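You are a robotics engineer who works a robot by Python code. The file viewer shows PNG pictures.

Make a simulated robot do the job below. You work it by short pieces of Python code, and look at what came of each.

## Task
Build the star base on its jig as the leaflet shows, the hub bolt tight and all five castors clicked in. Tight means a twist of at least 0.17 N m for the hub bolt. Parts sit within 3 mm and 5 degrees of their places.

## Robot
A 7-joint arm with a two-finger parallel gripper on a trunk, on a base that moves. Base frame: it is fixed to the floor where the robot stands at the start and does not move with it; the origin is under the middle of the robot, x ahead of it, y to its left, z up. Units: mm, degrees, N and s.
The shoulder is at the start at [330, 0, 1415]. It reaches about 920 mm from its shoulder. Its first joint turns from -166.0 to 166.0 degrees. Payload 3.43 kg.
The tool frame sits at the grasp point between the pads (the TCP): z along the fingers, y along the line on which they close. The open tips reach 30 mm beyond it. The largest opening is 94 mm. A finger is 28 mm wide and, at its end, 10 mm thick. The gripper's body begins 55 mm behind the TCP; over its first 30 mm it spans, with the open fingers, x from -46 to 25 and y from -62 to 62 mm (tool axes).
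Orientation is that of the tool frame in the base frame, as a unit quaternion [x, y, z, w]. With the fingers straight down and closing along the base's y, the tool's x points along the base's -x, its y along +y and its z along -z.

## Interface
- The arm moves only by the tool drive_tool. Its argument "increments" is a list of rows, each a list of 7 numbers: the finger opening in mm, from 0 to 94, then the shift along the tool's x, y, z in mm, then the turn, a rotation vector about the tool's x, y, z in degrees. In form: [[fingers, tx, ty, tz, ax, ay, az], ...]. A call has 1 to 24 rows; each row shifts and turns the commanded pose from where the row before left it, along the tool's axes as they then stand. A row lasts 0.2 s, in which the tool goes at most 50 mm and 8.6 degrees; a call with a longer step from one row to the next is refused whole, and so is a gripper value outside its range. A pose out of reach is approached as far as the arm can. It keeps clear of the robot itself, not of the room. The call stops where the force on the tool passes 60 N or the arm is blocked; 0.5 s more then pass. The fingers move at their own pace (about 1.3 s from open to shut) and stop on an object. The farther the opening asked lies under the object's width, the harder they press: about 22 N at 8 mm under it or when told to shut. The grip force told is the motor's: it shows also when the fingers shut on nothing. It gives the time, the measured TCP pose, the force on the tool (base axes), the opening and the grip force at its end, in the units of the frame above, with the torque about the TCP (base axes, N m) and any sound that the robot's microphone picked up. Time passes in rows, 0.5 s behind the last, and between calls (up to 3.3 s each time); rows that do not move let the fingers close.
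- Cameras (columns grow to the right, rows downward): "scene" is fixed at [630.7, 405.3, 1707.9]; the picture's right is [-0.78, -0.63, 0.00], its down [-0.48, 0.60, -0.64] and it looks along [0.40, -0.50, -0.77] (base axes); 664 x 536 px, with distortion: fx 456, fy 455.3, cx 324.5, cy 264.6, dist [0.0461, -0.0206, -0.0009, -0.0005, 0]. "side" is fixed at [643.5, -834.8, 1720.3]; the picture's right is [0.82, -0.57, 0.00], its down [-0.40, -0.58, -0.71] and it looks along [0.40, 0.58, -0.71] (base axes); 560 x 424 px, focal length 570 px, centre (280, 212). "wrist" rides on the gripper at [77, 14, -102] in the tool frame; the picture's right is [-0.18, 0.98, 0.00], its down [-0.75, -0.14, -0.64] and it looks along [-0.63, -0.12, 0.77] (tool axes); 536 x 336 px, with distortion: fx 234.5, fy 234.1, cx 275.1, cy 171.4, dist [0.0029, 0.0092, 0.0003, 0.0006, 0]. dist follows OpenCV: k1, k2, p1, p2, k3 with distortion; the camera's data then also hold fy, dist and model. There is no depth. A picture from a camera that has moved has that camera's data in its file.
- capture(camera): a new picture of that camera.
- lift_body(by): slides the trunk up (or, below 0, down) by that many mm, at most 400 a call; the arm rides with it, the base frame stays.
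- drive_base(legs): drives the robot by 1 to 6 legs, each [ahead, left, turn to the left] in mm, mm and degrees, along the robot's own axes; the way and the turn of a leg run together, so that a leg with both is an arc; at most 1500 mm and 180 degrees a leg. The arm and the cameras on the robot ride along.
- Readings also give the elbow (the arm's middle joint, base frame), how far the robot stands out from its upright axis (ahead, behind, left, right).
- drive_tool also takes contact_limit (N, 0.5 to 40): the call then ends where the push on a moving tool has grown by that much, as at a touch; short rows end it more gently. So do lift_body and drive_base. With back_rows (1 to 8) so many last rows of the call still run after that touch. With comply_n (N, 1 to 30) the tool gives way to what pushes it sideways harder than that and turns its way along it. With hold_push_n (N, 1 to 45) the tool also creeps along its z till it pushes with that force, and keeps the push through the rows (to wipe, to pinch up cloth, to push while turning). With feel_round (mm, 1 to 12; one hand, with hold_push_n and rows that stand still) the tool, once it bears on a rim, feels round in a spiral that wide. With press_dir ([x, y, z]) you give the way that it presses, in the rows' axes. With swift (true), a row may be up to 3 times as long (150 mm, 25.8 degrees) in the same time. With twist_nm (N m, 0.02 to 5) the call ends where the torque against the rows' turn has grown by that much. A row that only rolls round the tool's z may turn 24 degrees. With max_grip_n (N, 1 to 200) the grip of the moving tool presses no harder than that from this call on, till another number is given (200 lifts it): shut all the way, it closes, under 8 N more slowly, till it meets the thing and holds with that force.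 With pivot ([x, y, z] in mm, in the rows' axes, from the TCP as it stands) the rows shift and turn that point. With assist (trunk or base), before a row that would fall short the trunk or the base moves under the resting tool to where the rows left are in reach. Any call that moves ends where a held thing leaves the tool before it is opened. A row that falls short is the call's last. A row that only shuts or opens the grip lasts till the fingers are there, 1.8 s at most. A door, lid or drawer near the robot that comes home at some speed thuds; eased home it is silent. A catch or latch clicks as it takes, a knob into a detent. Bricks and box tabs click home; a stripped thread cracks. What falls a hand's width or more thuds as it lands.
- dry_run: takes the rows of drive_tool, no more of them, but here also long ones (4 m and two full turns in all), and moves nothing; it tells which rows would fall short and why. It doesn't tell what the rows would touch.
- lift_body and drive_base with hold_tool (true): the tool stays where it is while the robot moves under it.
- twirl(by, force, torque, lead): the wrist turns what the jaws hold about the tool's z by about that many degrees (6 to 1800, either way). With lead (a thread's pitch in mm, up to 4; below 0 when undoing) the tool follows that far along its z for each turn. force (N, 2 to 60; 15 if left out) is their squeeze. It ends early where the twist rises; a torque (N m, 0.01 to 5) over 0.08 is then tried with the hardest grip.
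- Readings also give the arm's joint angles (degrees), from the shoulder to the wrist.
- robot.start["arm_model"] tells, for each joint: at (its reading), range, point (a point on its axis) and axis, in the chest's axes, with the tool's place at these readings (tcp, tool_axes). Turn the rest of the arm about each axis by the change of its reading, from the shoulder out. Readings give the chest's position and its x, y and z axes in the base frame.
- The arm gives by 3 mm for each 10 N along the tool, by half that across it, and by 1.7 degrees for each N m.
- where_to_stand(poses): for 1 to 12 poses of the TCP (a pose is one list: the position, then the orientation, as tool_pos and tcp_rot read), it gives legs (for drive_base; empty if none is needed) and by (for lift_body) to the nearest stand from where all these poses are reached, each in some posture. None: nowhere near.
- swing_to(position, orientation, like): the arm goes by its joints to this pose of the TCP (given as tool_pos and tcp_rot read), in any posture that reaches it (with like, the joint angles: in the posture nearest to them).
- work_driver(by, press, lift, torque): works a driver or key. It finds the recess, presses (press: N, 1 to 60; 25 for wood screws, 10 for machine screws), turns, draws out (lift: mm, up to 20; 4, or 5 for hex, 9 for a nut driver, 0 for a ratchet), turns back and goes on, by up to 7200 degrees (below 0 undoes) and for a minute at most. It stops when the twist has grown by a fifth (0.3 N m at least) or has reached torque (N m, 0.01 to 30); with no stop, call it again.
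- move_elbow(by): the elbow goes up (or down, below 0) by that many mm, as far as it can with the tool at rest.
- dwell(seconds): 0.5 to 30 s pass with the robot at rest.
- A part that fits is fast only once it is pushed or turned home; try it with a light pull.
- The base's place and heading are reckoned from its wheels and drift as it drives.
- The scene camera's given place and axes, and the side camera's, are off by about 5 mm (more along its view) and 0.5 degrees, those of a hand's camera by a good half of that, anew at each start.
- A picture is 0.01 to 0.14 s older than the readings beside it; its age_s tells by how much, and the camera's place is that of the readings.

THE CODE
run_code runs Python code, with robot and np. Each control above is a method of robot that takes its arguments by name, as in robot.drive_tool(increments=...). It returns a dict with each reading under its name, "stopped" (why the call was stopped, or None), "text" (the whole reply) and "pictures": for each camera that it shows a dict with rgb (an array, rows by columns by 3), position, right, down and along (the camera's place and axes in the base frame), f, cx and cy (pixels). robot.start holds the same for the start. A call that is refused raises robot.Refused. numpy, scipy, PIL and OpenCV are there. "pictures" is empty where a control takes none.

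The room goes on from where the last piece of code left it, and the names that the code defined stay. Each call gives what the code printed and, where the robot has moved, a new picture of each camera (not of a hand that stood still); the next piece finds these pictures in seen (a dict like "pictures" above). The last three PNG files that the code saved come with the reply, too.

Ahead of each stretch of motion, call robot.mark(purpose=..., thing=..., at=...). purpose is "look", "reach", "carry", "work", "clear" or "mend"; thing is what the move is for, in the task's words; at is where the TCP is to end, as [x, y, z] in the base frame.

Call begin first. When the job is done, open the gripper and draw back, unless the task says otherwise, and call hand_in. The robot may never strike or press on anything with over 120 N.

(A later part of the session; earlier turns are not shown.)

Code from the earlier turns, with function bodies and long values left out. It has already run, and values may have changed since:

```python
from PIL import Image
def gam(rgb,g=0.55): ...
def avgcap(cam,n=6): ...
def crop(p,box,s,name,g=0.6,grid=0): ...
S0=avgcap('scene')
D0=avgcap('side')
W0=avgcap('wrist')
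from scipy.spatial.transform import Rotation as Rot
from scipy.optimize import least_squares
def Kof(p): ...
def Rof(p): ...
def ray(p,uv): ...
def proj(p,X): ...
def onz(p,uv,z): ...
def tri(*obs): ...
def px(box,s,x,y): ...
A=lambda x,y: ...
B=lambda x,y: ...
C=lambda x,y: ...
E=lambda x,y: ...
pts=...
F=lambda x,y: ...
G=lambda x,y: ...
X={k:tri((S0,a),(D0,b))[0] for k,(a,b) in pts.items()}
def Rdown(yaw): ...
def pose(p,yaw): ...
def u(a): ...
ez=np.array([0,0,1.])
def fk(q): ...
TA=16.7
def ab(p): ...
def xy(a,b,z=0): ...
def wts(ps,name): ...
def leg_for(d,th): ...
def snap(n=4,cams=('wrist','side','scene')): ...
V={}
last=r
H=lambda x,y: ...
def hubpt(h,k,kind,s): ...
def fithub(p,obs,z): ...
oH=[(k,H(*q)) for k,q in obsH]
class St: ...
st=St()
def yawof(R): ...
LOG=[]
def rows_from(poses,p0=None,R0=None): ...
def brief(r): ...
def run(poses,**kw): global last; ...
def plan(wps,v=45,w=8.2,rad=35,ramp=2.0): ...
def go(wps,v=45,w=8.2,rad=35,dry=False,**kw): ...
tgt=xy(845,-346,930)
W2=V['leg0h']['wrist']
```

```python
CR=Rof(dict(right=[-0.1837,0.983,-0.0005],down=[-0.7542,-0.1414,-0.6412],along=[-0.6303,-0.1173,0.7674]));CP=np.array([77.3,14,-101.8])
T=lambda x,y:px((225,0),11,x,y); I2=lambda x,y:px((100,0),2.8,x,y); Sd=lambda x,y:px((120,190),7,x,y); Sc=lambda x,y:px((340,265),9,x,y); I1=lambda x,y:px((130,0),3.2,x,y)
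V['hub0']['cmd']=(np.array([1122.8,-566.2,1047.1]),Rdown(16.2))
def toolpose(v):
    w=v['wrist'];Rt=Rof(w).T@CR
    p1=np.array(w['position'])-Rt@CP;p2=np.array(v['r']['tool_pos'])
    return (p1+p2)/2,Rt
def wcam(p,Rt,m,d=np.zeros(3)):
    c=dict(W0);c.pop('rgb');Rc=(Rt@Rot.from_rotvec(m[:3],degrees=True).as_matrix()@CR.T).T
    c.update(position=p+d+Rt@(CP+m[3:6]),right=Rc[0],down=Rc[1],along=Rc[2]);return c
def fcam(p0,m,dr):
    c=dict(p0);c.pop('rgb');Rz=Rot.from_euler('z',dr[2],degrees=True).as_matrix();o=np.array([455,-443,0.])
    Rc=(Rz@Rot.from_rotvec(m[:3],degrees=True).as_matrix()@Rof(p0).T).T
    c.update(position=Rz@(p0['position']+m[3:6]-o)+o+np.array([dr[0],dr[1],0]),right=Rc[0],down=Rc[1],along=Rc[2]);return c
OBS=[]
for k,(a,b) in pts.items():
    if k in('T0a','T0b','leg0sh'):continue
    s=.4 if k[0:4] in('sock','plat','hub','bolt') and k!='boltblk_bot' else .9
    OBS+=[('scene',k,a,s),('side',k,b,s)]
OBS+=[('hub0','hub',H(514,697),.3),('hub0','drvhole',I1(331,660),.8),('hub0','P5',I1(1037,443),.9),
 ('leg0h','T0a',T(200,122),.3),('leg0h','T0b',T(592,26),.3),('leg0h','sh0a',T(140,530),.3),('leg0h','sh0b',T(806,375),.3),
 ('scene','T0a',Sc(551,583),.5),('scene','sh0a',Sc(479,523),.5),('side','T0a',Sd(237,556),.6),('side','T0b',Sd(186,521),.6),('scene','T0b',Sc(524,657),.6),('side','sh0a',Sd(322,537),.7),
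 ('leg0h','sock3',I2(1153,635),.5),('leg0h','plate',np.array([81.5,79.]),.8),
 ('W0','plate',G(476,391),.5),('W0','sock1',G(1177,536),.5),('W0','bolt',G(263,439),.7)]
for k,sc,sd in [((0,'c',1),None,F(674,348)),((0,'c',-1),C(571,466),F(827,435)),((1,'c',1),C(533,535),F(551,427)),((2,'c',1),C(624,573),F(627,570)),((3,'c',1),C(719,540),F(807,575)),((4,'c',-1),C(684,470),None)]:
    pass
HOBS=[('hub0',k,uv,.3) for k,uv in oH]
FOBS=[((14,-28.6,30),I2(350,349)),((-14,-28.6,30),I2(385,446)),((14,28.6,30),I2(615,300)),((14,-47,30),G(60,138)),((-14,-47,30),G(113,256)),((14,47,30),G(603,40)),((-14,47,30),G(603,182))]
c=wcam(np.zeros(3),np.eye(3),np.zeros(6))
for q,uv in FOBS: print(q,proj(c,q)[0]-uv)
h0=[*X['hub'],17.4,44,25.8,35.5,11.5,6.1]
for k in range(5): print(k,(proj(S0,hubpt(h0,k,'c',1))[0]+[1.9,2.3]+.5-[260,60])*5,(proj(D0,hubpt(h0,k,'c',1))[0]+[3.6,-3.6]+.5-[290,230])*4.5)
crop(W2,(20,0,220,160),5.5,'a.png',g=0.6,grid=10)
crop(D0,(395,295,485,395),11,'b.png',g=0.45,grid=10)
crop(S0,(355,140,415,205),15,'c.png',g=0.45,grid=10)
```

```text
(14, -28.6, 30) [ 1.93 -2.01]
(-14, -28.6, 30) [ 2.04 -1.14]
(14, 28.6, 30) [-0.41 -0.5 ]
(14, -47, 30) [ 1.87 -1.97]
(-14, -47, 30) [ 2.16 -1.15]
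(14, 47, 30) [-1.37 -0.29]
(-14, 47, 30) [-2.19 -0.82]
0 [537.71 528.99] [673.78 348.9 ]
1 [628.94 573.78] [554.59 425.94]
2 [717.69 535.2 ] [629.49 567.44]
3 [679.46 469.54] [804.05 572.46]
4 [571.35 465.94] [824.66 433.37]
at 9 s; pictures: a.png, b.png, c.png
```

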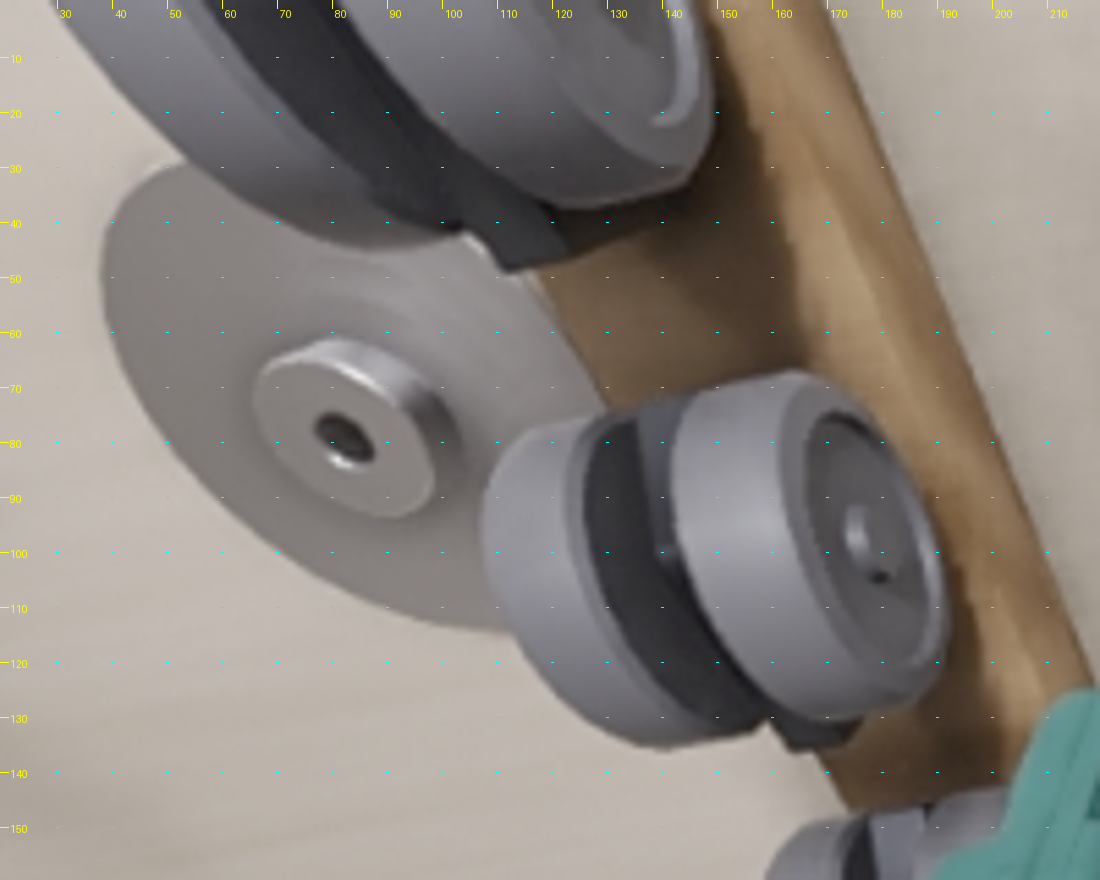

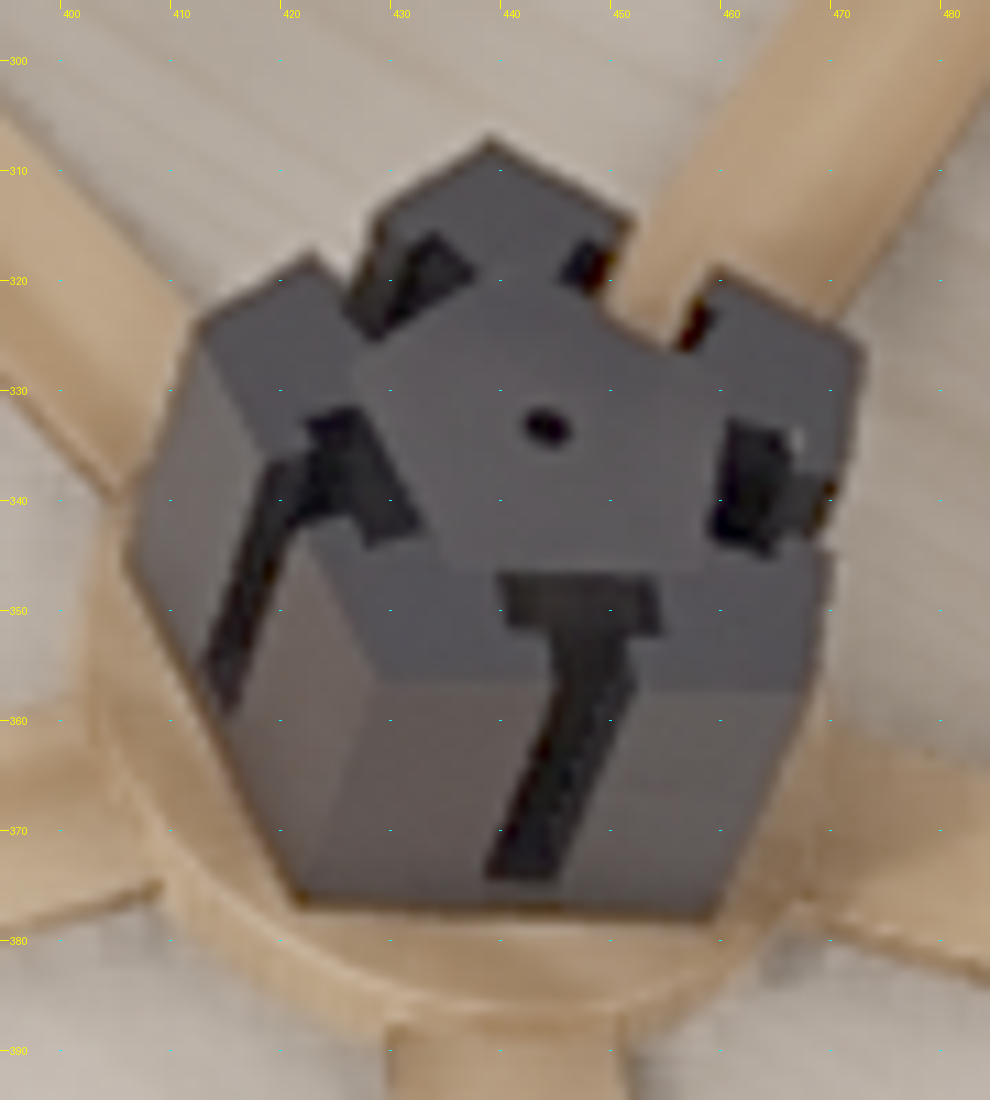

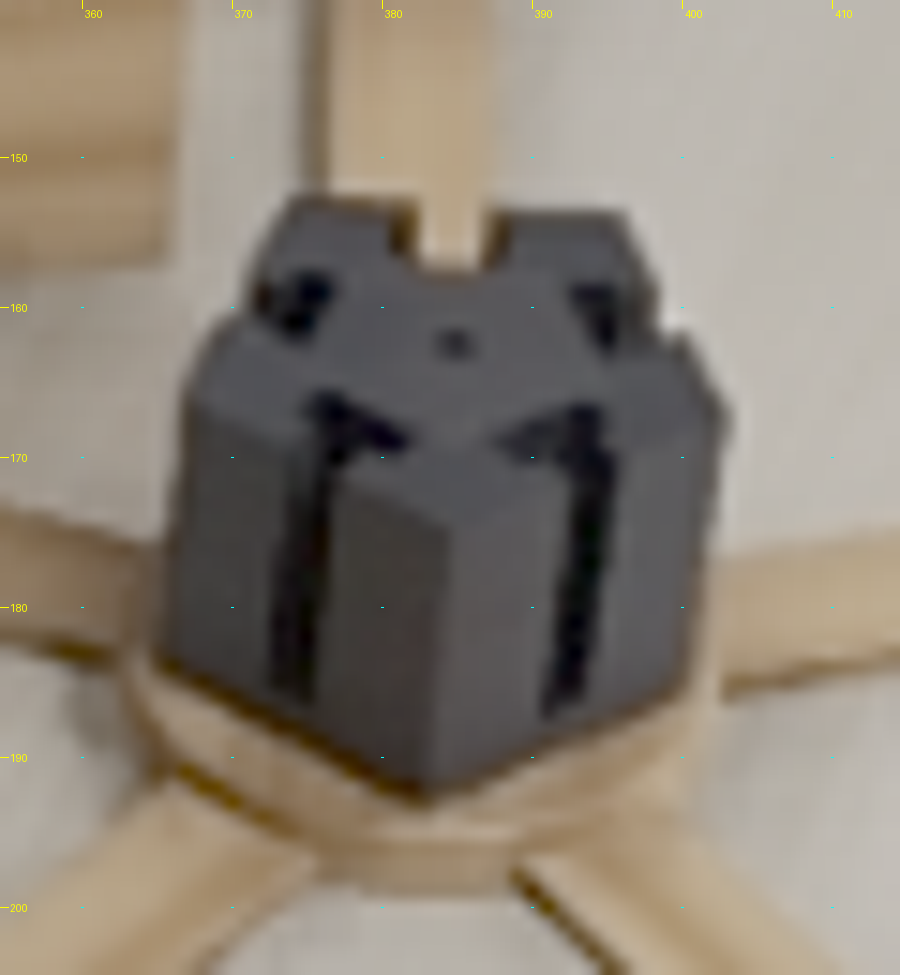

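```python
Hd=lambda x,y:px((395,295),11,x,y); Hs=lambda x,y:px((355,140),15,x,y); K2=lambda x,y:px((20,0),5.5,x,y)
OBS=[o for o in OBS if not(o[0]=='leg0h' and o[1]=='plate') and o[1]!='hub']+[('leg0h','plate',K2(344,440),.3)]
HOBS=[('hub0',k,uv,.3) for k,uv in oH]
HOBS+=[('side',k,Hd(*q),.4) for k,q in [((0,'0',1),(546,427)),((0,'c',1),(492,132)),((1,'c',1),(193,324)),((2,'c',1),(379,681)),((3,'c',1),(815,691)),((4,'c',1),(868,346)),((3,'i',-1),(496,570)),((3,'i',1),(655,574)),((0,'m',1),(637,217)),((0,'m',-1),(715,260)),((1,'m',1),(314,247))]]
HOBS+=[('scene',k,Hs(*q),.4) for k,q in [((0,'0',1),(455,343)),((0,'c',1),(182,395)),((1,'c',1),(452,525)),((2,'c',1),(733,415)),((3,'c',1),(622,208)),((4,'c',1),(292,195))]]
def BA(verbose=True):
    global CAM,PT,HUB,MOUNT
    names=sorted({o[1] for o in OBS});views=sorted({o[0] for o in OBS+HOBS}-{'scene','side','W0'})
    tp={v:toolpose(V[v]) for v in views};tp0=toolpose({'wrist':W0,'r':robot.start})
    def unpack(x):
        m=x[:6];dr=x[6:9];cams={'scene':fcam(S0,x[9:15],dr),'side':fcam(D0,x[15:21],dr)}
        Rz=Rot.from_euler('z',dr[2],degrees=True).as_matrix();o=np.array([455,-443,0.])
        cams['W0']=wcam(Rz@(tp0[0]-o)+o+[dr[0],dr[1],0],Rz@tp0[1],m)
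        h=x[21:30];fo=x[30:33];i=33;ds=[]
        for v in views:
            cams[v]=wcam(tp[v][0],Rot.from_rotvec(x[i+3:i+6],degrees=True).as_matrix()@tp[v][1],m,x[i:i+3]);ds.append(x[i:i+6]/[.5,.5,.2,.04,.04,.04]);i+=6
        return m,dr,cams,h,fo,ds,{n:x[i+3*j:i+3*j+3] for j,n in enumerate(names)}
    def f(x):
        m,dr,cams,h,fo,ds,P_=unpack(x)
        res=[m[:3]/.3,m[3:]/2.5,dr/[15,15,1],x[9:12]/.5,x[12:15]/5,x[15:18]/.5,x[18:21]/5,fo/1.0]+ds
        for v in cams:
            L=[(P_[o[1]],o[2],o[3]) for o in OBS if o[0]==v]+[(hubpt(h,*o[1]),o[2],o[3]) for o in HOBS if o[0]==v]
            if L: res.append(((proj(cams[v],[l[0] for l in L])-[l[1] for l in L])/np.array([l[2] for l in L])[:,None]).ravel())
        c=wcam(np.zeros(3),np.eye(3),m)
        res.append(((proj(c,[np.array(q)+np.sign(q)*fo for q,uv in FOBS])-[uv for q,uv in FOBS])/.7).ravel())
        return np.concatenate(res)
    x0=np.zeros(33+6*len(views)+3*len(names));x0[21:30]=h0;x0[6:8]=[14,-4]
    cams=unpack(x0)[2]
    for j,n in enumerate(names): x0[33+6*len(views)+3*j:][:3]=tri(*[(cams[o[0]],o[2]) for o in OBS if o[1]==n])[0]
    s=least_squares(f,x0,loss='soft_l1',f_scale=2,max_nfev=30)
    MOUNT,dr,CAM,HUB,fo,ds,PT=unpack(s.x);sd=np.sqrt(np.diag(np.linalg.inv(s.jac.T@s.jac)))
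    print('rms',np.sqrt(np.mean(s.fun**2)),'mount',MOUNT,sd[:6],'\ndrift',dr,'fixed',s.x[9:21],'fo',fo,'\nhub',HUB,sd[21:25])
    if verbose:
        for j,n in enumerate(names): print(n,PT[n],ab(PT[n]),sd[33+6*len(views)+3*j:][:3],[(o[0],(proj(CAM[o[0]],PT[n])[0]-o[2]).round(1).tolist()) for o in OBS if o[1]==n])
BA()
c=CAM['leg0h'];z=PT['T0a'][2]
for q in [(200,122),(592,26),(246,315),(625,226),(342,298),(527,252),(380,469),(562,431),(140,530),(806,375)]: print(q,ab(onz(c,T(*q),z)))
```

```text
code15:32: RuntimeWarning: invalid value encountered in sqrt
  MOUNT,dr,CAM,HUB,fo,ds,PT=unpack(s.x);sd=np.sqrt(np.diag(np.linalg.inv(s.jac.T@s.jac)))
rms 3.7965734257203585 mount [-0.14  0.04  0.71  0.71  1.15 -2.83] [0.19 0.21 0.2  1.11 0.67 1.92] 
drift [13.74 -1.7  -0.6 ] fixed [-0.29  0.15  0.83 -3.49  3.99  0.78 -0.02  0.28  0.62 -0.15 -0.38 -0.44] fo [-0.09  1.44 -2.01] 
hub [1192.42 -550.52  877.55   16.7    44.93   26.23   36.19   11.74    6.31] [2.31 0.9  2.54 0.21]
P1 [1427.42 -478.94  864.7 ] [1229.58 -868.93] [3.96 2.24 4.2 ] [('scene', [0.5, -0.9]), ('side', [-0.2, 0.2])]
P4 [ 959.88 -467.77  862.68] [ 784.98 -723.87] [2.38 1.71 3.4 ] [('scene', [0.0, 0.2]), ('side', [0.1, -0.1])]
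P5 [1197.29 -302.34  861.89] [1059.91 -633.64] [2.46 1.96 3.09] [('scene', [-0.1, -0.7]), ('side', [0.4, -0.1]), ('hub0', [0.1, -0.7])]
T0a [ 850.95 -115.09  854.2 ] [ 781.98 -354.76] [1.86 0.74 2.71] [('leg0h', [0.1, -0.0]), ('scene', [0.3, -0.2]), ('side', [0.6, -0.1])]
T0b [844.54 -92.98 852.88] [ 782.2  -331.75] [1.88 0.72 2.82] [('leg0h', [-0.0, 0.0]), ('side', [0.1, -0.4]), ('scene', [0.2, 0.3])]
bolt [ 915.93 -410.53  828.22] [ 759.33 -656.42] [1.91 1.12 2.51] [('scene', [-0.0, -0.0]), ('side', [-0.0, 0.1]), ('W0', [0.6, 0.0])]
boltblk_bot [ 894.13 -401.84  788.39] [ 740.95 -641.83] [2.32 1.83 3.61] [('scene', [-0.1, 0.3]), ('side', [0.2, -0.2])]
drvhole [1373.15 -622.37  859.33] [1136.39 -990.71] [4.   1.71 3.87] [('scene', [0.5, -0.4]), ('side', [-0.6, -0.3]), ('hub0', [-0.3, -0.1])]
plate [ 927.95 -277.21  799.17] [ 809.15 -532.18] [1.82 1.1  2.18] [('scene', [-0.6, 0.9]), ('side', [-0.1, 0.3]), ('W0', [1.3, -1.5]), ('leg0h', [-0.2, 0.2])]
rackcorner [ 834.81 -192.62  789.73] [ 744.25 -424.39] [2.3  1.95 3.49] [('scene', [0.1, 0.3]), ('side', [0.5, -0.4])]
sdtip [1321.7  -349.91  794.39] [1165.41 -714.96] [3.39 2.25 4.21] [('scene', [0.1, -0.9]), ('side', [-0.2, 0.2])]
sh0a [ 873.37 -119.24  851.1 ] [ 802.27 -365.18] [1.89 0.74 2.79] [('leg0h', [-0.0, 0.1]), ('scene', [0.6, 0.4]), ('side', [0.0, -0.1])]
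sh0b [ 830.2   -97.87 1047.26] [ 767.06 -332.31] [nan nan nan] [('leg0h', [-0.0, -0.1])]
sock0 [1088.96  -31.48  873.89] [1033.99 -343.07] [2.2  1.37 2.63] [('scene', [-0.0, -0.3]), ('side', [-0.1, 0.0])]
sock1 [1053.51   54.25  878.6 ] [1024.67 -250.77] [9.52 9.75 6.97] [('scene', [0.1, 6.4]), ('side', [-8.9, -2.7]), ('W0', [-24.8, 3.9])]
sock2 [1045.98  110.53  874.42] [1033.63 -194.71] [2.45 1.54 2.83] [('scene', [-0.0, -0.2]), ('side', [-0.0, -0.0])]
sock3 [1023.16  183.69  872.77] [1032.79 -118.08] [2.53 1.65 2.55] [('scene', [0.0, 0.3]), ('side', [0.1, 0.8]), ('leg0h', [-0.0, 0.7])]
sock4 [1002.57  252.84  875.18] [1032.94  -45.92] [2.81 1.84 3.17] [('scene', [-0.1, -0.2]), ('side', [-0.1, 0.0])]
(200, 122) [ 781.98 -354.8 ]
(592, 26) [ 782.1  -331.73]
(246, 315) [ 791.74 -354.83]
(625, 226) [ 791.85 -331.62]
(342, 298) [ 792.04 -348.94]
(527, 252) [ 791.97 -337.57]
(380, 469) [ 801.36 -348.91]
(562, 431) [ 801.58 -337.37]
(140, 530) [ 801.68 -364.6 ]
(806, 375) [ 801.61 -322.18]
at 9 s; pictures: none, as the robot has not moved
```

```python
print(proj(CAM['W0'],PT['sock2']),G(1177,536))
OBS=[(o[0],'sock2',o[2],o[3]) if (o[0]=='W0' and o[1]=='sock1') else o for o in OBS if o[1]!='sh0b']
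BA()
c=CAM['leg0h'];z=(PT['T0a'][2]+PT['T0b'][2]+PT['sh0a'][2])/3
for q in [(200,122),(592,26),(246,315),(625,226),(342,298),(527,252),(380,469),(562,431),(140,530),(806,375)]: print(q,ab(onz(c,T(*q),z)))
def onplane(p,uv,p0,n):
    o,v=ray(p,uv);return o+v*np.dot(p0-o,n)/np.dot(v,n)
# side profile of leg 0 (near side), using tapered plane
n=u(TA+90+2);p0=PT['sh0a']
for q in [(322,537),(410,465),(500,378),(600,275),(700,165),(800,58),(340,650),(450,515),(600,345),(720,210),(830,95)]:
    P_=onplane(CAM['side'],Sd(*q),p0,n);print(q,ab(P_),P_[2].round(1))
print('T bottom',onplane(CAM['side'],Sd(272,677),PT['T0a'],u(TA+90)))
```

```text
[[522.9  239.66]] [515.79 242.64]
rms 0.5400279140038385 mount [-0.1  -0.07  0.23  1.62  0.65 -1.39] [0.17 0.18 0.13 1.05 0.56 1.67] 
drift [  9.38 -10.44   0.46] fixed [ 0.05 -0.49  0.36 -1.96  5.    2.12 -0.08  0.25  0.03 -0.38 -0.17  0.16] fo [ 0.12  1.61 -0.16] 
hub [1196.11 -550.34  873.6    17.18   45.38   26.52   36.6    11.87    6.37] [1.42 0.71 2.22 0.16]
P1 [1433.28 -475.82  860.5 ] [1236.09 -867.62] [3.38 1.93 3.84] [('scene', [0.3, -0.0]), ('side', [-0.0, -0.2])]
P4 [ 961.56 -469.08  858.1 ] [ 786.21 -725.61] [1.87 1.64 3.19] [('scene', [0.1, -0.1]), ('side', [-0.0, -0.0])]
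P5 [1198.92 -300.18  858.33] [1062.09 -632.04] [1.93 1.82 2.74] [('scene', [-0.2, -0.3]), ('side', [0.1, -0.5]), ('hub0', [-0.1, -0.5])]
T0a [ 849.46 -115.63  849.18] [ 780.41 -354.86] [1.13 0.65 2.43] [('leg0h', [0.1, -0.1]), ('scene', [-0.0, -0.5]), ('side', [0.8, 0.0])]
T0b [842.76 -93.16 847.73] [ 780.44 -331.41] [1.14 0.63 2.5 ] [('leg0h', [-0.0, -0.0]), ('side', [0.2, -0.3]), ('scene', [-0.3, 0.2])]
bolt [ 917.27 -411.45  822.71] [ 760.35 -657.69] [1.28 0.99 2.16] [('scene', [-0.1, -0.1]), ('side', [-0.1, 0.1]), ('W0', [0.0, 0.1])]
boltblk_bot [ 894.93 -403.37  783.2 ] [ 741.27 -643.53] [1.84 1.75 3.36] [('scene', [0.3, 0.1]), ('side', [0.1, -0.1])]
drvhole [1380.49 -621.31  854.54] [1143.72 -991.81] [3.27 1.45 3.59] [('scene', [0.3, 0.1]), ('side', [0.0, -0.4]), ('hub0', [-0.1, -0.1])]
plate [ 928.16 -278.14  795.59] [ 809.09 -533.13] [1.18 0.93 1.84] [('scene', [-0.3, 0.3]), ('side', [-0.0, 0.0]), ('W0', [-0.1, 0.2]), ('leg0h', [-0.1, -0.0])]
rackcorner [ 833.05 -193.65  784.57] [ 742.27 -424.87] [1.82 1.89 3.22] [('scene', [0.5, 0.2]), ('side', [0.2, -0.2])]
sdtip [1325.49 -346.91  789.59] [1169.89 -713.18] [2.97 2.02 3.82] [('scene', [0.1, -0.2]), ('side', [-0.1, -0.1])]
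sh0a [ 872.25 -119.62  846.47] [ 801.09 -365.22] [1.19 0.66 2.48] [('leg0h', [0.0, -0.0]), ('scene', [0.2, 0.1]), ('side', [0.3, -0.2])]
sock0 [1087.74  -29.82  869.89] [1033.29 -341.14] [1.61 1.19 2.25] [('scene', [0.0, -0.0]), ('side', [-0.0, 0.0])]
sock1 [1065.59   41.82  869.62] [1032.66 -266.16] [1.67 1.26 2.32] [('scene', [0.0, -0.0]), ('side', [-0.0, 0.0])]
sock2 [1043.34  112.61  870.07] [1031.7  -191.96] [1.76 1.33 2.34] [('scene', [0.0, 0.0]), ('side', [-0.0, 0.0]), ('W0', [0.0, -0.0])]
sock3 [1019.43  186.22  870.35] [1029.94 -114.58] [1.7  1.43 2.12] [('scene', [0.0, 0.1]), ('side', [-0.2, 0.1]), ('leg0h', [-0.1, 0.2])]
sock4 [998.48 255.64 870.35] [1029.83  -42.07] [1.95 1.62 2.69] [('scene', [-0.0, -0.0]), ('side', [-0.1, 0.1])]
(200, 122) [ 780.54 -355.08]
(592, 26) [ 780.46 -331.39]
(246, 315) [ 790.56 -355.03]
(625, 226) [ 790.48 -331.2 ]
(342, 298) [ 790.82 -348.98]
(527, 252) [ 790.64 -337.3 ]
(380, 469) [ 800.39 -348.87]
(562, 431) [ 800.51 -337.02]
(140, 530) [ 800.85 -364.99]
(806, 375) [ 800.41 -321.42]
(322, 537) [ 800.41 -365.25] 846.6
(410, 465) [ 835.47 -364.02] 845.0
(500, 378) [ 873.54 -362.69] 848.4
(600, 275) [ 917.69 -361.15] 854.8
(700, 165) [ 963.72 -359.54] 864.1
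(800, 58) [1011.17 -357.89] 872.6
(340, 650) [ 797.8  -365.34] 797.6
(450, 515) [ 846.23 -363.65] 812.2
(600, 345) [ 913.79 -361.29] 827.2
(720, 210) [ 970.1  -359.32] 839.3
(830, 95) [1023.34 -357.46] 847.3
T bottom [ 849.22 -115.71  794.11]
at 9 s; pictures: none, as the robot has not moved
```

```python
cw,e=tri((CAM['leg0h'],K2(872,548)),(CAM['scene'],Sc(462,309)));print(ab(cw),cw[2],e)
assert ab(cw)[1]<-390
g=xy(842.5,-342.7,845)
robot.mark(purpose='reach',thing='first leg',at=g.tolist())
r=go([(g,17.15,53)],v=25)
V['leg0g']=snap();V['leg0g']['cmd']=(st.p.copy(),st.R)
crop(V['leg0g']['wrist'],(150,0,390,220),4.8,'a.png',g=0.7,grid=10)
```

```text
[ 824.09 -417.65] 858.7783767555608 [[0.3, -0.7], [-0.1, -0.3]]
t 10.5 stop None | pos [904.3, -85.9, 845.0] cmd [905.44 -86.14 845.  ] yaw 17.02 zax [-0.1  -0.13] | F [0.5, -0.3, 0.3] T [0.04, 0.02, 0.04] | w 54.1 0.0 | q [-97.4, 70.8, 135.4, 99.4, -57.1, -52.6, -22.3] elb [660.6, -28.4, 1268.2] ch [774.0, -350.7, 1414.1]
   >> joints allow a turn about the tool's z of: [210.0, -200.0]
at 11 s; pictures: scene, wrist, side, a.png
```

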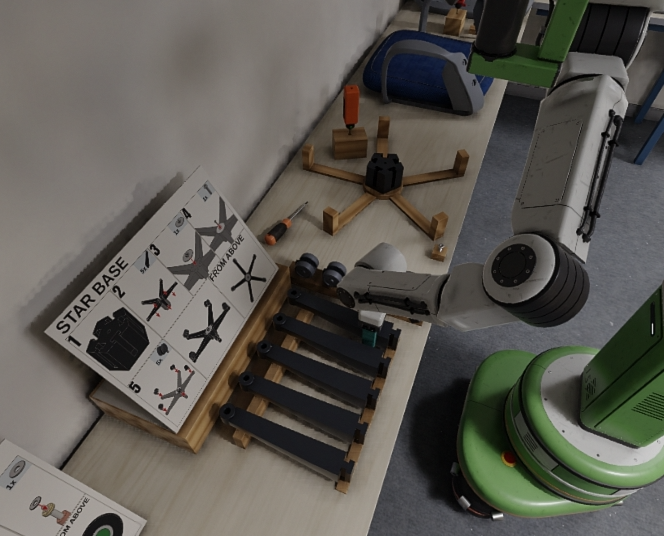

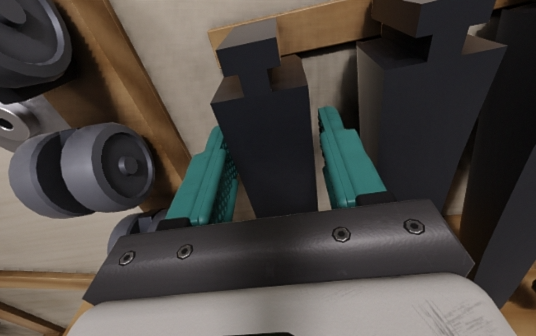

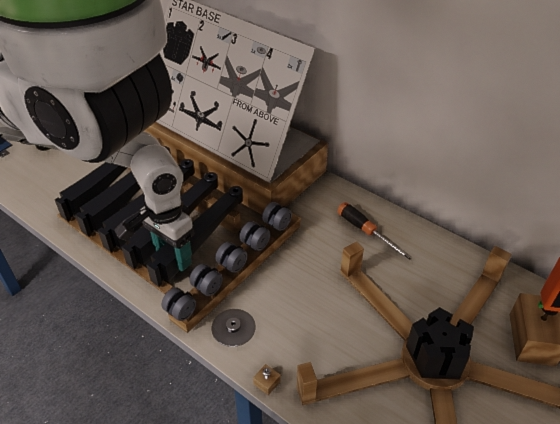

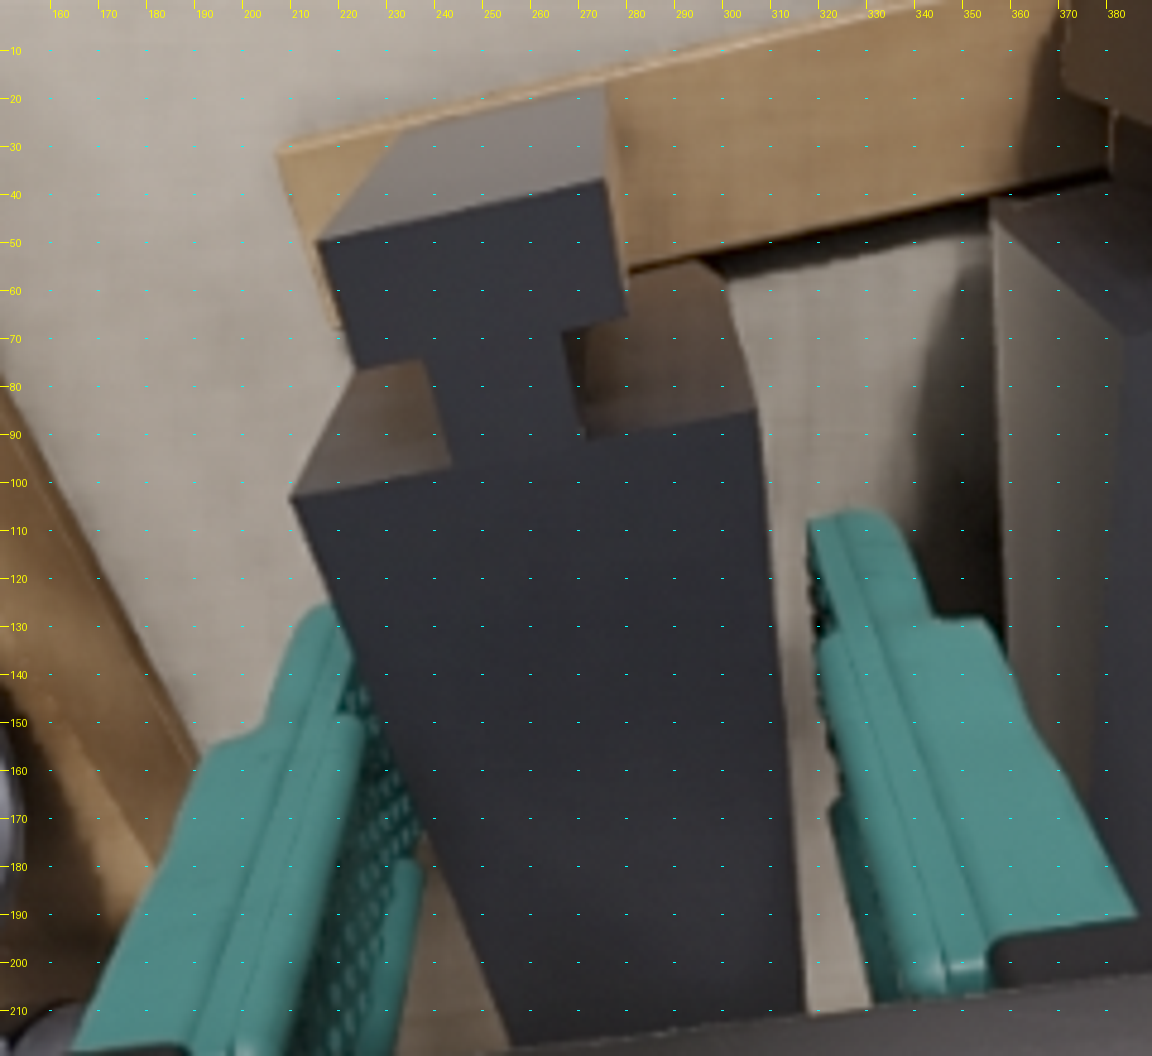

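```python
U=lambda x,y:px((150,0),4.8,x,y)
for n,a,b in [('T0a',None,(315,242)),('T0b',None,(604,178)),('sh0a',None,(288,497)),('sh0b',(806,375),(757,408)),('T0c',(246,315),(355,372)),('T0d',(625,226),(628,317)),('n0a',(380,469),(453,467)),('n0b',(562,431),(586,442))]:
    OBS.append(('leg0g',n,U(*b),.3))
    if a: OBS.append(('leg0h',n,T(*a),.3))
OBS+=[('leg0g','railc',U(274,150),.5),('leg0h','railc',T(58,85),.5)]
BA()
c=CAM['leg0g']
for q in [(403,129),(605,85)]:
    for z in (792,795,798): print(q,z,ab(onz(c,U(*q),z)))
print(ab(toolpose(V['leg0g'])[0]))
```

```text
rms 0.8674007862701539 mount [-0.17  0.    0.58  0.4   0.74 -1.58] [0.17 0.18 0.18 1.03 0.59 1.73] 
drift [12.9  -3.67  0.2 ] fixed [-0.06 -0.53 -0.08 -0.73  0.9   0.11 -0.05  0.52 -0.19 -0.27  0.86 -0.98] fo [-0.15  1.23 -1.51] 
hub [1190.15 -550.87  879.93   16.79   44.42   25.91   35.74   11.6     6.24] [2.53 0.76 2.4  0.2 ]
P1 [1427.07 -479.71  865.26] [1229.03 -869.56] [4.16 2.2  3.96] [('scene', [0.2, 0.2]), ('side', [0.8, -0.3])]
P4 [ 960.07 -467.68  862.61] [ 785.19 -723.84] [2.37 1.67 3.31] [('scene', [-0.5, -0.3]), ('side', [0.2, 0.1])]
P5 [1196.58 -303.15  861.75] [1058.99 -634.21] [2.47 1.86 2.85] [('scene', [-0.1, -0.1]), ('side', [0.5, -0.0]), ('hub0', [-0.2, -0.3])]
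T0a [ 850.32 -114.62  852.46] [ 781.51 -354.14] [1.19 0.58 2.21] [('leg0h', [0.4, -0.4]), ('scene', [0.2, 0.1]), ('side', [0.1, 0.6]), ('leg0g', [-0.2, 0.3])]
T0b [843.75 -92.77 851.98] [ 781.51 -331.32] [1.19 0.53 2.44] [('leg0h', [-0.1, -0.5]), ('side', [-0.5, 0.1]), ('scene', [0.2, 0.4]), ('leg0g', [0.0, 0.3])]
T0c [ 860.71 -112.38  849.37] [ 792.11 -354.97] [1.26 0.57 2.39] [('leg0g', [0.0, -0.3]), ('leg0h', [-0.1, 0.5])]
T0d [853.57 -89.75 850.75] [ 791.78 -331.25] [1.23 0.53 2.51] [('leg0g', [0.0, -0.1]), ('leg0h', [-0.1, 0.1])]
bolt [ 916.24 -408.98  826.91] [ 760.07 -655.02] [1.82 1.05 2.32] [('scene', [-0.7, 0.1]), ('side', [-0.4, 0.0]), ('W0', [-0.8, 0.4])]
boltblk_bot [ 894.62 -401.54  788.18] [ 741.5  -641.69] [2.19 1.78 3.46] [('scene', [-0.3, -0.2]), ('side', [0.4, -0.1])]
drvhole [1372.34 -621.99  859.69] [1135.72 -990.12] [4.16 1.58 3.73] [('scene', [0.1, 0.6]), ('side', [-0.1, -0.7]), ('hub0', [-0.4, 0.3])]
n0a [ 868.16 -103.83  849.63] [ 801.71 -348.93] [1.26 0.52 2.24] [('leg0g', [0.1, -0.2]), ('leg0h', [-0.2, 0.2])]
n0b [865.12 -92.21 848.44] [ 802.14 -336.92] [1.25 0.51 2.3 ] [('leg0g', [-0.1, -0.1]), ('leg0h', [0.2, 0.2])]
plate [ 927.37 -275.83  798.89] [ 808.99 -530.69] [1.42 0.95 1.99] [('scene', [-0.7, 1.2]), ('side', [-0.8, 0.1]), ('W0', [-0.3, -0.4]), ('leg0h', [-0.1, 0.2])]
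rackcorner [ 835.55 -192.32  789.6 ] [ 745.04 -424.31] [1.93 1.9  3.3 ] [('scene', [-0.1, -0.2]), ('side', [0.6, -0.5])]
railc [ 857.03 -133.88  780.95] [ 782.41 -374.52] [1.46 1.27 5.61] [('leg0g', [0.3, -0.4]), ('leg0h', [-0.4, 0.4])]
sdtip [1321.77 -350.62  794.85] [1165.27 -715.65] [3.48 2.19 3.96] [('scene', [0.1, -0.1]), ('side', [0.6, -0.2])]
sh0a [ 872.99 -119.01  849.06] [ 801.97 -364.86] [1.23 0.55 2.03] [('leg0h', [-0.0, -0.1]), ('scene', [0.4, 0.8]), ('side', [-0.3, 0.6]), ('leg0g', [0.0, 0.1])]
sh0b [860.47 -77.51 848.82] [ 801.9 -321.5] [1.23 0.57 2.3 ] [('leg0g', [-0.0, 0.0]), ('leg0h', [0.0, -0.1])]
sock0 [1089.1   -32.82  874.34] [1033.74 -344.4 ] [1.7 1.3 2.4] [('scene', [0.1, -0.2]), ('side', [0.1, -0.2])]
sock1 [1067.9    38.68  874.1 ] [1033.97 -269.82] [1.72 1.38 2.47] [('scene', [0.1, -0.2]), ('side', [0.1, -0.2])]
sock2 [1047.    109.58  873.26] [1034.33 -195.9 ] [1.83 1.44 2.47] [('scene', [-0.0, 0.1]), ('side', [0.3, 0.1]), ('W0', [0.1, 0.0])]
sock3 [1023.02  183.8   872.71] [1032.69 -117.93] [1.77 1.6  2.45] [('scene', [0.1, 0.9]), ('side', [-0.3, 0.4]), ('leg0h', [-0.4, 1.8])]
sock4 [1003.54  252.07  875.32] [1033.64  -46.94] [2.03 1.75 2.91] [('scene', [0.0, -0.4]), ('side', [0.1, -0.4])]
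(403, 129) 792 [ 782.18 -355.8 ]
(403, 129) 795 [ 781.85 -355.27]
(403, 129) 798 [ 781.52 -354.74]
(605, 85) 792 [ 782.35 -331.37]
(605, 85) 795 [ 782.01 -331.31]
(605, 85) 798 [ 781.68 -331.25]
[ 841.62 -341.63]
at 11 s; pictures: none, as the robot has not moved
```

```python
import scipy.optimize as so
def least_squares(f,x0,**kw):
    x=np.array(x0,float)
    for it in range(12):
        r0=f(x);J=np.array([(f(x+np.eye(len(x))[i]*1e-3)-r0)/1e-3 for i in range(len(x))]).T
        w=np.ones(len(r0))
        if kw.get('loss') and it>2: w=(1+(r0/kw.get('f_scale',1))**2)**-.25
        dx=-np.linalg.lstsq(J*w[:,None],r0*w,rcond=None)[0];x=x+dx
        if np.abs(dx).max()<5e-3 and it>3:break
    s=St();s.x=x;s.fun=f(x);s.jac=J;return s
BA()
c=CAM['leg0g']
for q in [(403,129),(605,85)]:
    for z in (792,795,798): print(q,z,ab(onz(c,U(*q),z)))
```

```text
rms 0.4860260823454631 mount [-0.13 -0.09  0.26 -0.46  0.27  2.05] [0.15 0.16 0.12 0.91 0.49 1.5 ] 
drift [ 8.81 -9.45  0.46] fixed [ 0.22 -0.41  0.4   0.35  3.74  3.31 -0.11  0.2  -0.06 -0.27 -0.6  -1.61] fo [-0.25  0.55 -0.24] 
hub [1198.74 -550.03  869.21   17.15   45.54   26.61   36.73   11.91    6.4 ] [1.31 0.67 2.01 0.15]
P1 [1437.72 -475.48  854.92] [1240.44 -868.57] [3.29 1.89 3.71] [('scene', [0.0, 0.1]), ('side', [0.0, -0.0])]
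P4 [ 963.42 -468.48  853.98] [ 788.17 -725.57] [1.81 1.61 3.07] [('scene', [0.1, 0.1]), ('side', [0.0, -0.0])]
P5 [1201.52 -299.33  854.33] [1064.83 -631.98] [1.81 1.76 2.59] [('scene', [-0.2, -0.3]), ('side', [0.1, -0.5]), ('hub0', [-0.1, -0.5])]
T0a [ 850.98 -114.87  845.88] [ 782.08 -354.56] [0.92 0.48 1.88] [('leg0h', [0.1, -0.1]), ('scene', [0.0, -0.5]), ('side', [0.7, 0.0]), ('leg0g', [0.0, -0.0])]
T0b [844.29 -92.44 844.2 ] [ 782.12 -331.15] [0.92 0.45 2.1 ] [('leg0h', [-0.1, -0.1]), ('side', [0.2, -0.2]), ('scene', [-0.2, 0.2]), ('leg0g', [0.0, 0.0])]
T0c [ 860.33 -111.81  847.25] [ 791.91 -354.32] [0.97 0.48 1.99] [('leg0g', [-0.1, -0.0]), ('leg0h', [0.1, 0.1])]
T0d [853.52 -89.43 847.01] [ 791.82 -330.93] [0.97 0.45 2.22] [('leg0g', [0.0, 0.0]), ('leg0h', [-0.0, -0.0])]
bolt [ 918.93 -410.87  819.  ] [ 762.11 -657.6 ] [1.18 0.9  1.97] [('scene', [-0.0, -0.0]), ('side', [-0.0, 0.0]), ('W0', [0.0, 0.0])]
boltblk_bot [ 896.69 -402.64  778.98] [ 743.17 -643.34] [1.76 1.7  3.22] [('scene', [0.2, 0.2]), ('side', [0.1, -0.1])]
drvhole [1384.76 -621.45  848.93] [1147.78 -993.16] [3.18 1.42 3.44] [('scene', [0.1, 0.1]), ('side', [0.1, -0.3]), ('hub0', [-0.1, -0.2])]
n0a [ 867.94 -103.39  846.69] [ 801.62 -348.44] [0.99 0.44 1.94] [('leg0g', [0.1, 0.0]), ('leg0h', [-0.1, -0.0])]
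n0b [865.01 -91.84 845.03] [ 802.13 -336.53] [0.99 0.44 2.02] [('leg0g', [-0.2, -0.0]), ('leg0h', [0.3, 0.0])]
plate [ 929.73 -277.48  792.  ] [ 810.78 -532.95] [1.02 0.78 1.67] [('scene', [-0.2, 0.3]), ('side', [-0.1, 0.0]), ('W0', [-0.1, 0.1]), ('leg0h', [-0.1, 0.0])]
rackcorner [ 834.81 -192.73  780.73] [ 744.22 -424.49] [1.69 1.8  3.04] [('scene', [0.3, 0.2]), ('side', [0.3, -0.2])]
railc [ 856.39 -132.31  783.51] [ 782.25 -372.82] [1.17 1.05 4.71] [('leg0g', [0.0, 0.0]), ('leg0h', [-0.0, -0.0])]
sdtip [1329.3  -346.18  784.18] [1173.75 -713.56] [2.89 1.98 3.71] [('scene', [-0.1, -0.1]), ('side', [-0.0, 0.1])]
sh0a [ 873.56 -118.85  844.2 ] [ 802.56 -364.87] [0.96 0.47 1.77] [('leg0h', [-0.2, 0.1]), ('scene', [0.4, -0.1]), ('side', [0.0, -0.4]), ('leg0g', [0.1, -0.0])]
sh0b [860.52 -77.05 844.51] [ 802.09 -321.08] [0.98 0.49 2.05] [('leg0g', [-0.1, 0.0]), ('leg0h', [0.1, -0.0])]
sock0 [1090.2   -28.77  866.25] [1035.96 -340.83] [1.43 1.1  2.07] [('scene', [-0.0, -0.0]), ('side', [-0.0, 0.0])]
sock1 [1068.07   42.99  865.95] [1035.38 -265.74] [1.48 1.15 2.13] [('scene', [-0.0, -0.0]), ('side', [-0.0, 0.0])]
sock2 [1045.85  113.93  866.42] [1034.48 -191.41] [1.56 1.2  2.11] [('scene', [0.0, -0.0]), ('side', [0.0, -0.0]), ('W0', [0.0, -0.0])]
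sock3 [1021.81  187.82  866.62] [1032.68 -113.73] [1.46 1.29 1.93] [('scene', [0.0, 0.2]), ('side', [-0.3, 0.1]), ('leg0h', [-0.2, 0.3])]
sock4 [1001.07  257.39  866.4 ] [1032.81  -41.14] [1.71 1.47 2.48] [('scene', [-0.1, -0.1]), ('side', [-0.1, 0.1])]
(403, 129) 792 [ 782.   -354.93]
(403, 129) 795 [ 781.66 -354.4 ]
(403, 129) 798 [ 781.32 -353.87]
(605, 85) 792 [ 782.02 -331.07]
(605, 85) 795 [ 781.68 -331.  ]
(605, 85) 798 [ 781.34 -330.94]
at 11 s; pictures: none, as the robot has not moved
```

```python
def grip(g,n=1,**kw):
    return run([(st.p.copy(),st.R,g)]*n,**kw)
def keep(name,**kw):
    V[name]=snap(**kw);V[name]['cmd']=(st.p.copy(),st.R);return V[name]
r=grip(0,3)
keep('leg0c',cams=('wrist',))
robot.mark(purpose='carry',thing='first leg',at=(HUB[:3]+u(17.15)*87).tolist())
r=go([(st.p+ez*30,st.yaw,0)],v=12)
keep('leg0l')
a=crop(V['leg0c']['wrist'],(170,0,370,220),3,None,g=0.7,grid=10);b=crop(V['leg0l']['wrist'],(170,0,370,220),3,None,g=0.7,grid=10)
def hcat(ims,name):
    im=Image.new('RGB',(sum(i.width for i in ims),max(i.height for i in ims)));x=0
    for i in ims: im.paste(i,(x,0));x+=i.width
    im.save(name)
hcat([a,b],'a.png')
```

```text
t 11.9 stop None | pos [903.1, -85.0, 845.8] cmd [905.44 -86.14 845.  ] yaw 16.91 zax [0.11 0.02] | F [-0.34, -0.19, 0.88] T [-0.01, -0.05, -0.01] | w 47.0 22.3 | q [-97.6, 70.8, 135.4, 99.7, -56.6, -52.5, -22.6] elb [659.8, -27.2, 1267.6] ch [774.0, -350.8, 1414.2]
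   >> joints allow a turn about the tool's z of: [210.0, -200.0]
t 13.2 stop None | pos [906.6, -86.3, 875.3] cmd [905.44 -86.14 875.  ] yaw 17.14 zax [-0.02  0.11] | F [0.1, -0.1, -2.6] T [-0.01, 0.04, 0.02] | w 47.0 22.0 | q [-98.2, 73.8, 133.7, 104.3, -58.0, -54.9, -23.9] elb [655.1, -27.4, 1284.6] ch [774.0, -350.7, 1414.1]
   >> joints allow a turn about the tool's z of: [70.0, -200.0]
at 13 s; pictures: scene, wrist, side, a.png
```

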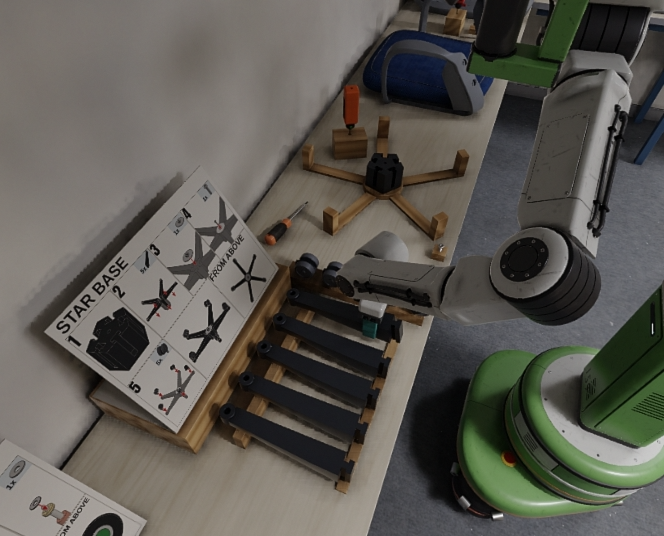

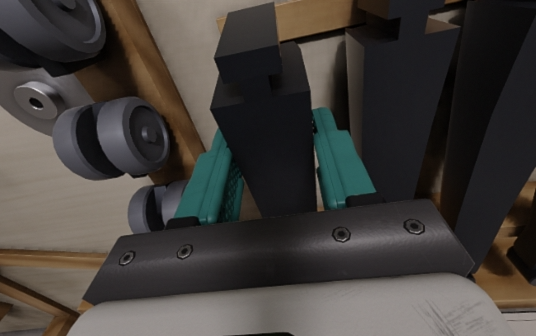

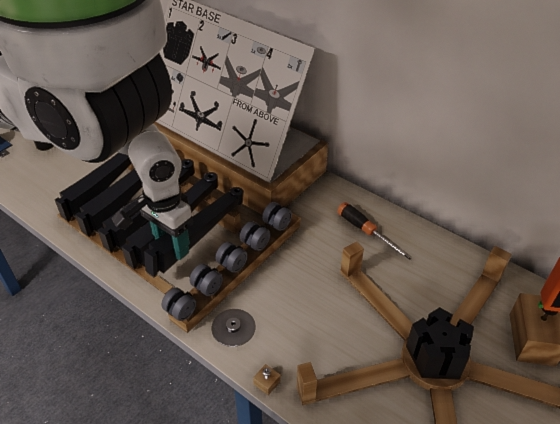

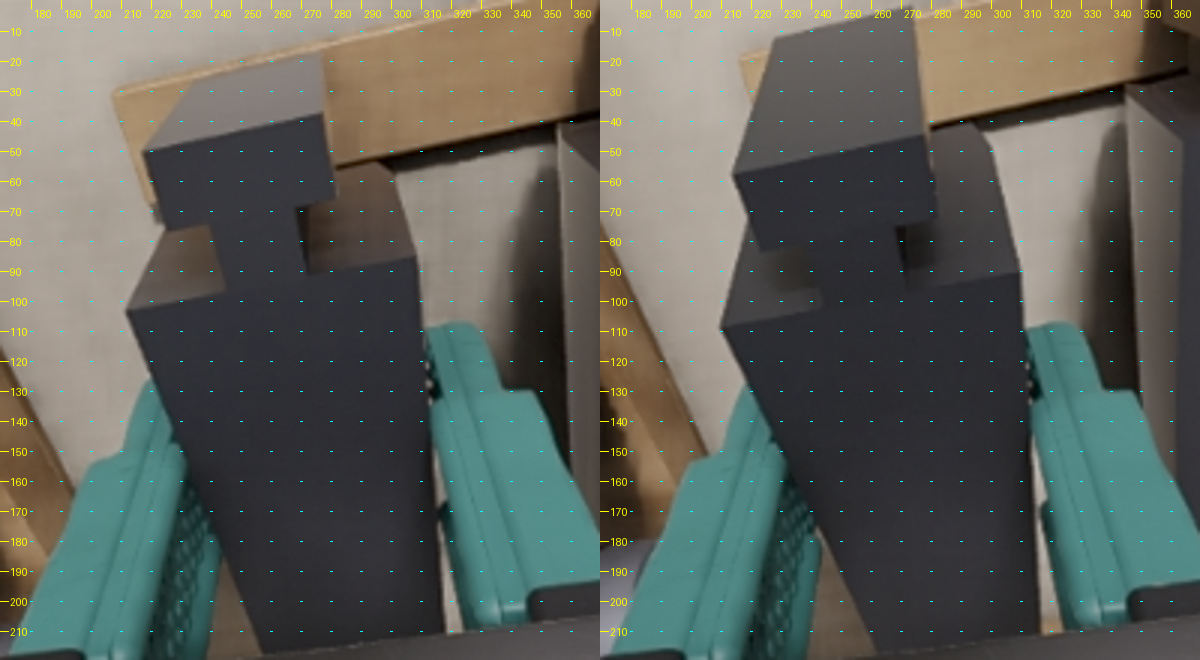

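```python
for k in ['hub0','leg0h','leg0g','leg0c','leg0l']:
    p,R=V[k]['cmd'];w=V[k]['wrist']
    print(k,R.inv().apply(w['position']-p),Rot.from_matrix(R.as_matrix().T@Rof(w).T@CR).as_rotvec(degrees=True),R.inv().apply(V[k]['r']['tool_pos']-p),(R.inv()*Rot.from_quat(V[k]['r']['tcp_rot'])).as_rotvec(degrees=True))
Fs=[];Ts=[]
for i in range(3):
    r=robot.dwell(seconds=0.5);Fs.append(r['mean force']);Ts.append(r['wrist_torque'])
print(np.mean(Fs,0),Ts,r['tool_pos'],r['gripper_width'])
crop(V['leg0l']['wrist'],(190,0,370,220),5,'a.png',g=0.55,grid=10)
crop(V['leg0l']['side'],(130,170,260,300),8,'b.png',g=0.45,grid=10)
crop(V['leg0l']['scene'],(275,275,415,375),8,'c.png',g=0.45,grid=10)
```

```text
hub0 [  77.31   12.77 -102.  ] [ 0.02 -0.02  0.02] [ 0.13  0.98 -0.2 ] [ 0.    0.   -0.01]
leg0h [  77.53   14.37 -101.7 ] [-0.01  0.02  0.16] [-0.86  0.04 -0.2 ] [-0.02  0.11  0.02]
leg0g [  77.79   15.99 -101.5 ] [0.22 0.13 0.01] [1.02 0.57 0.  ] [0.1  0.13 0.13]
leg0c [  78.88   13.82 -101.7 ] [ 0.11 -0.12  0.14] [ 1.9   1.78 -0.8 ] [ 0.02 -0.11  0.24]
leg0l [  76.73   13.99 -103.  ] [ 0.11 -0.16  0.07] [-1.06 -0.49 -0.3 ] [-0.11 -0.02  0.01]
[ 0.09  0.33 -2.22] [[0.03, 0.0, 0.01], [0.02, -0.03, 0.02], [-0.02, -0.04, 0.05]] [906.6, -86.4, 875.1] 47.0
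at 15 s; pictures: scene, wrist, side, a.png, b.png, c.png
```

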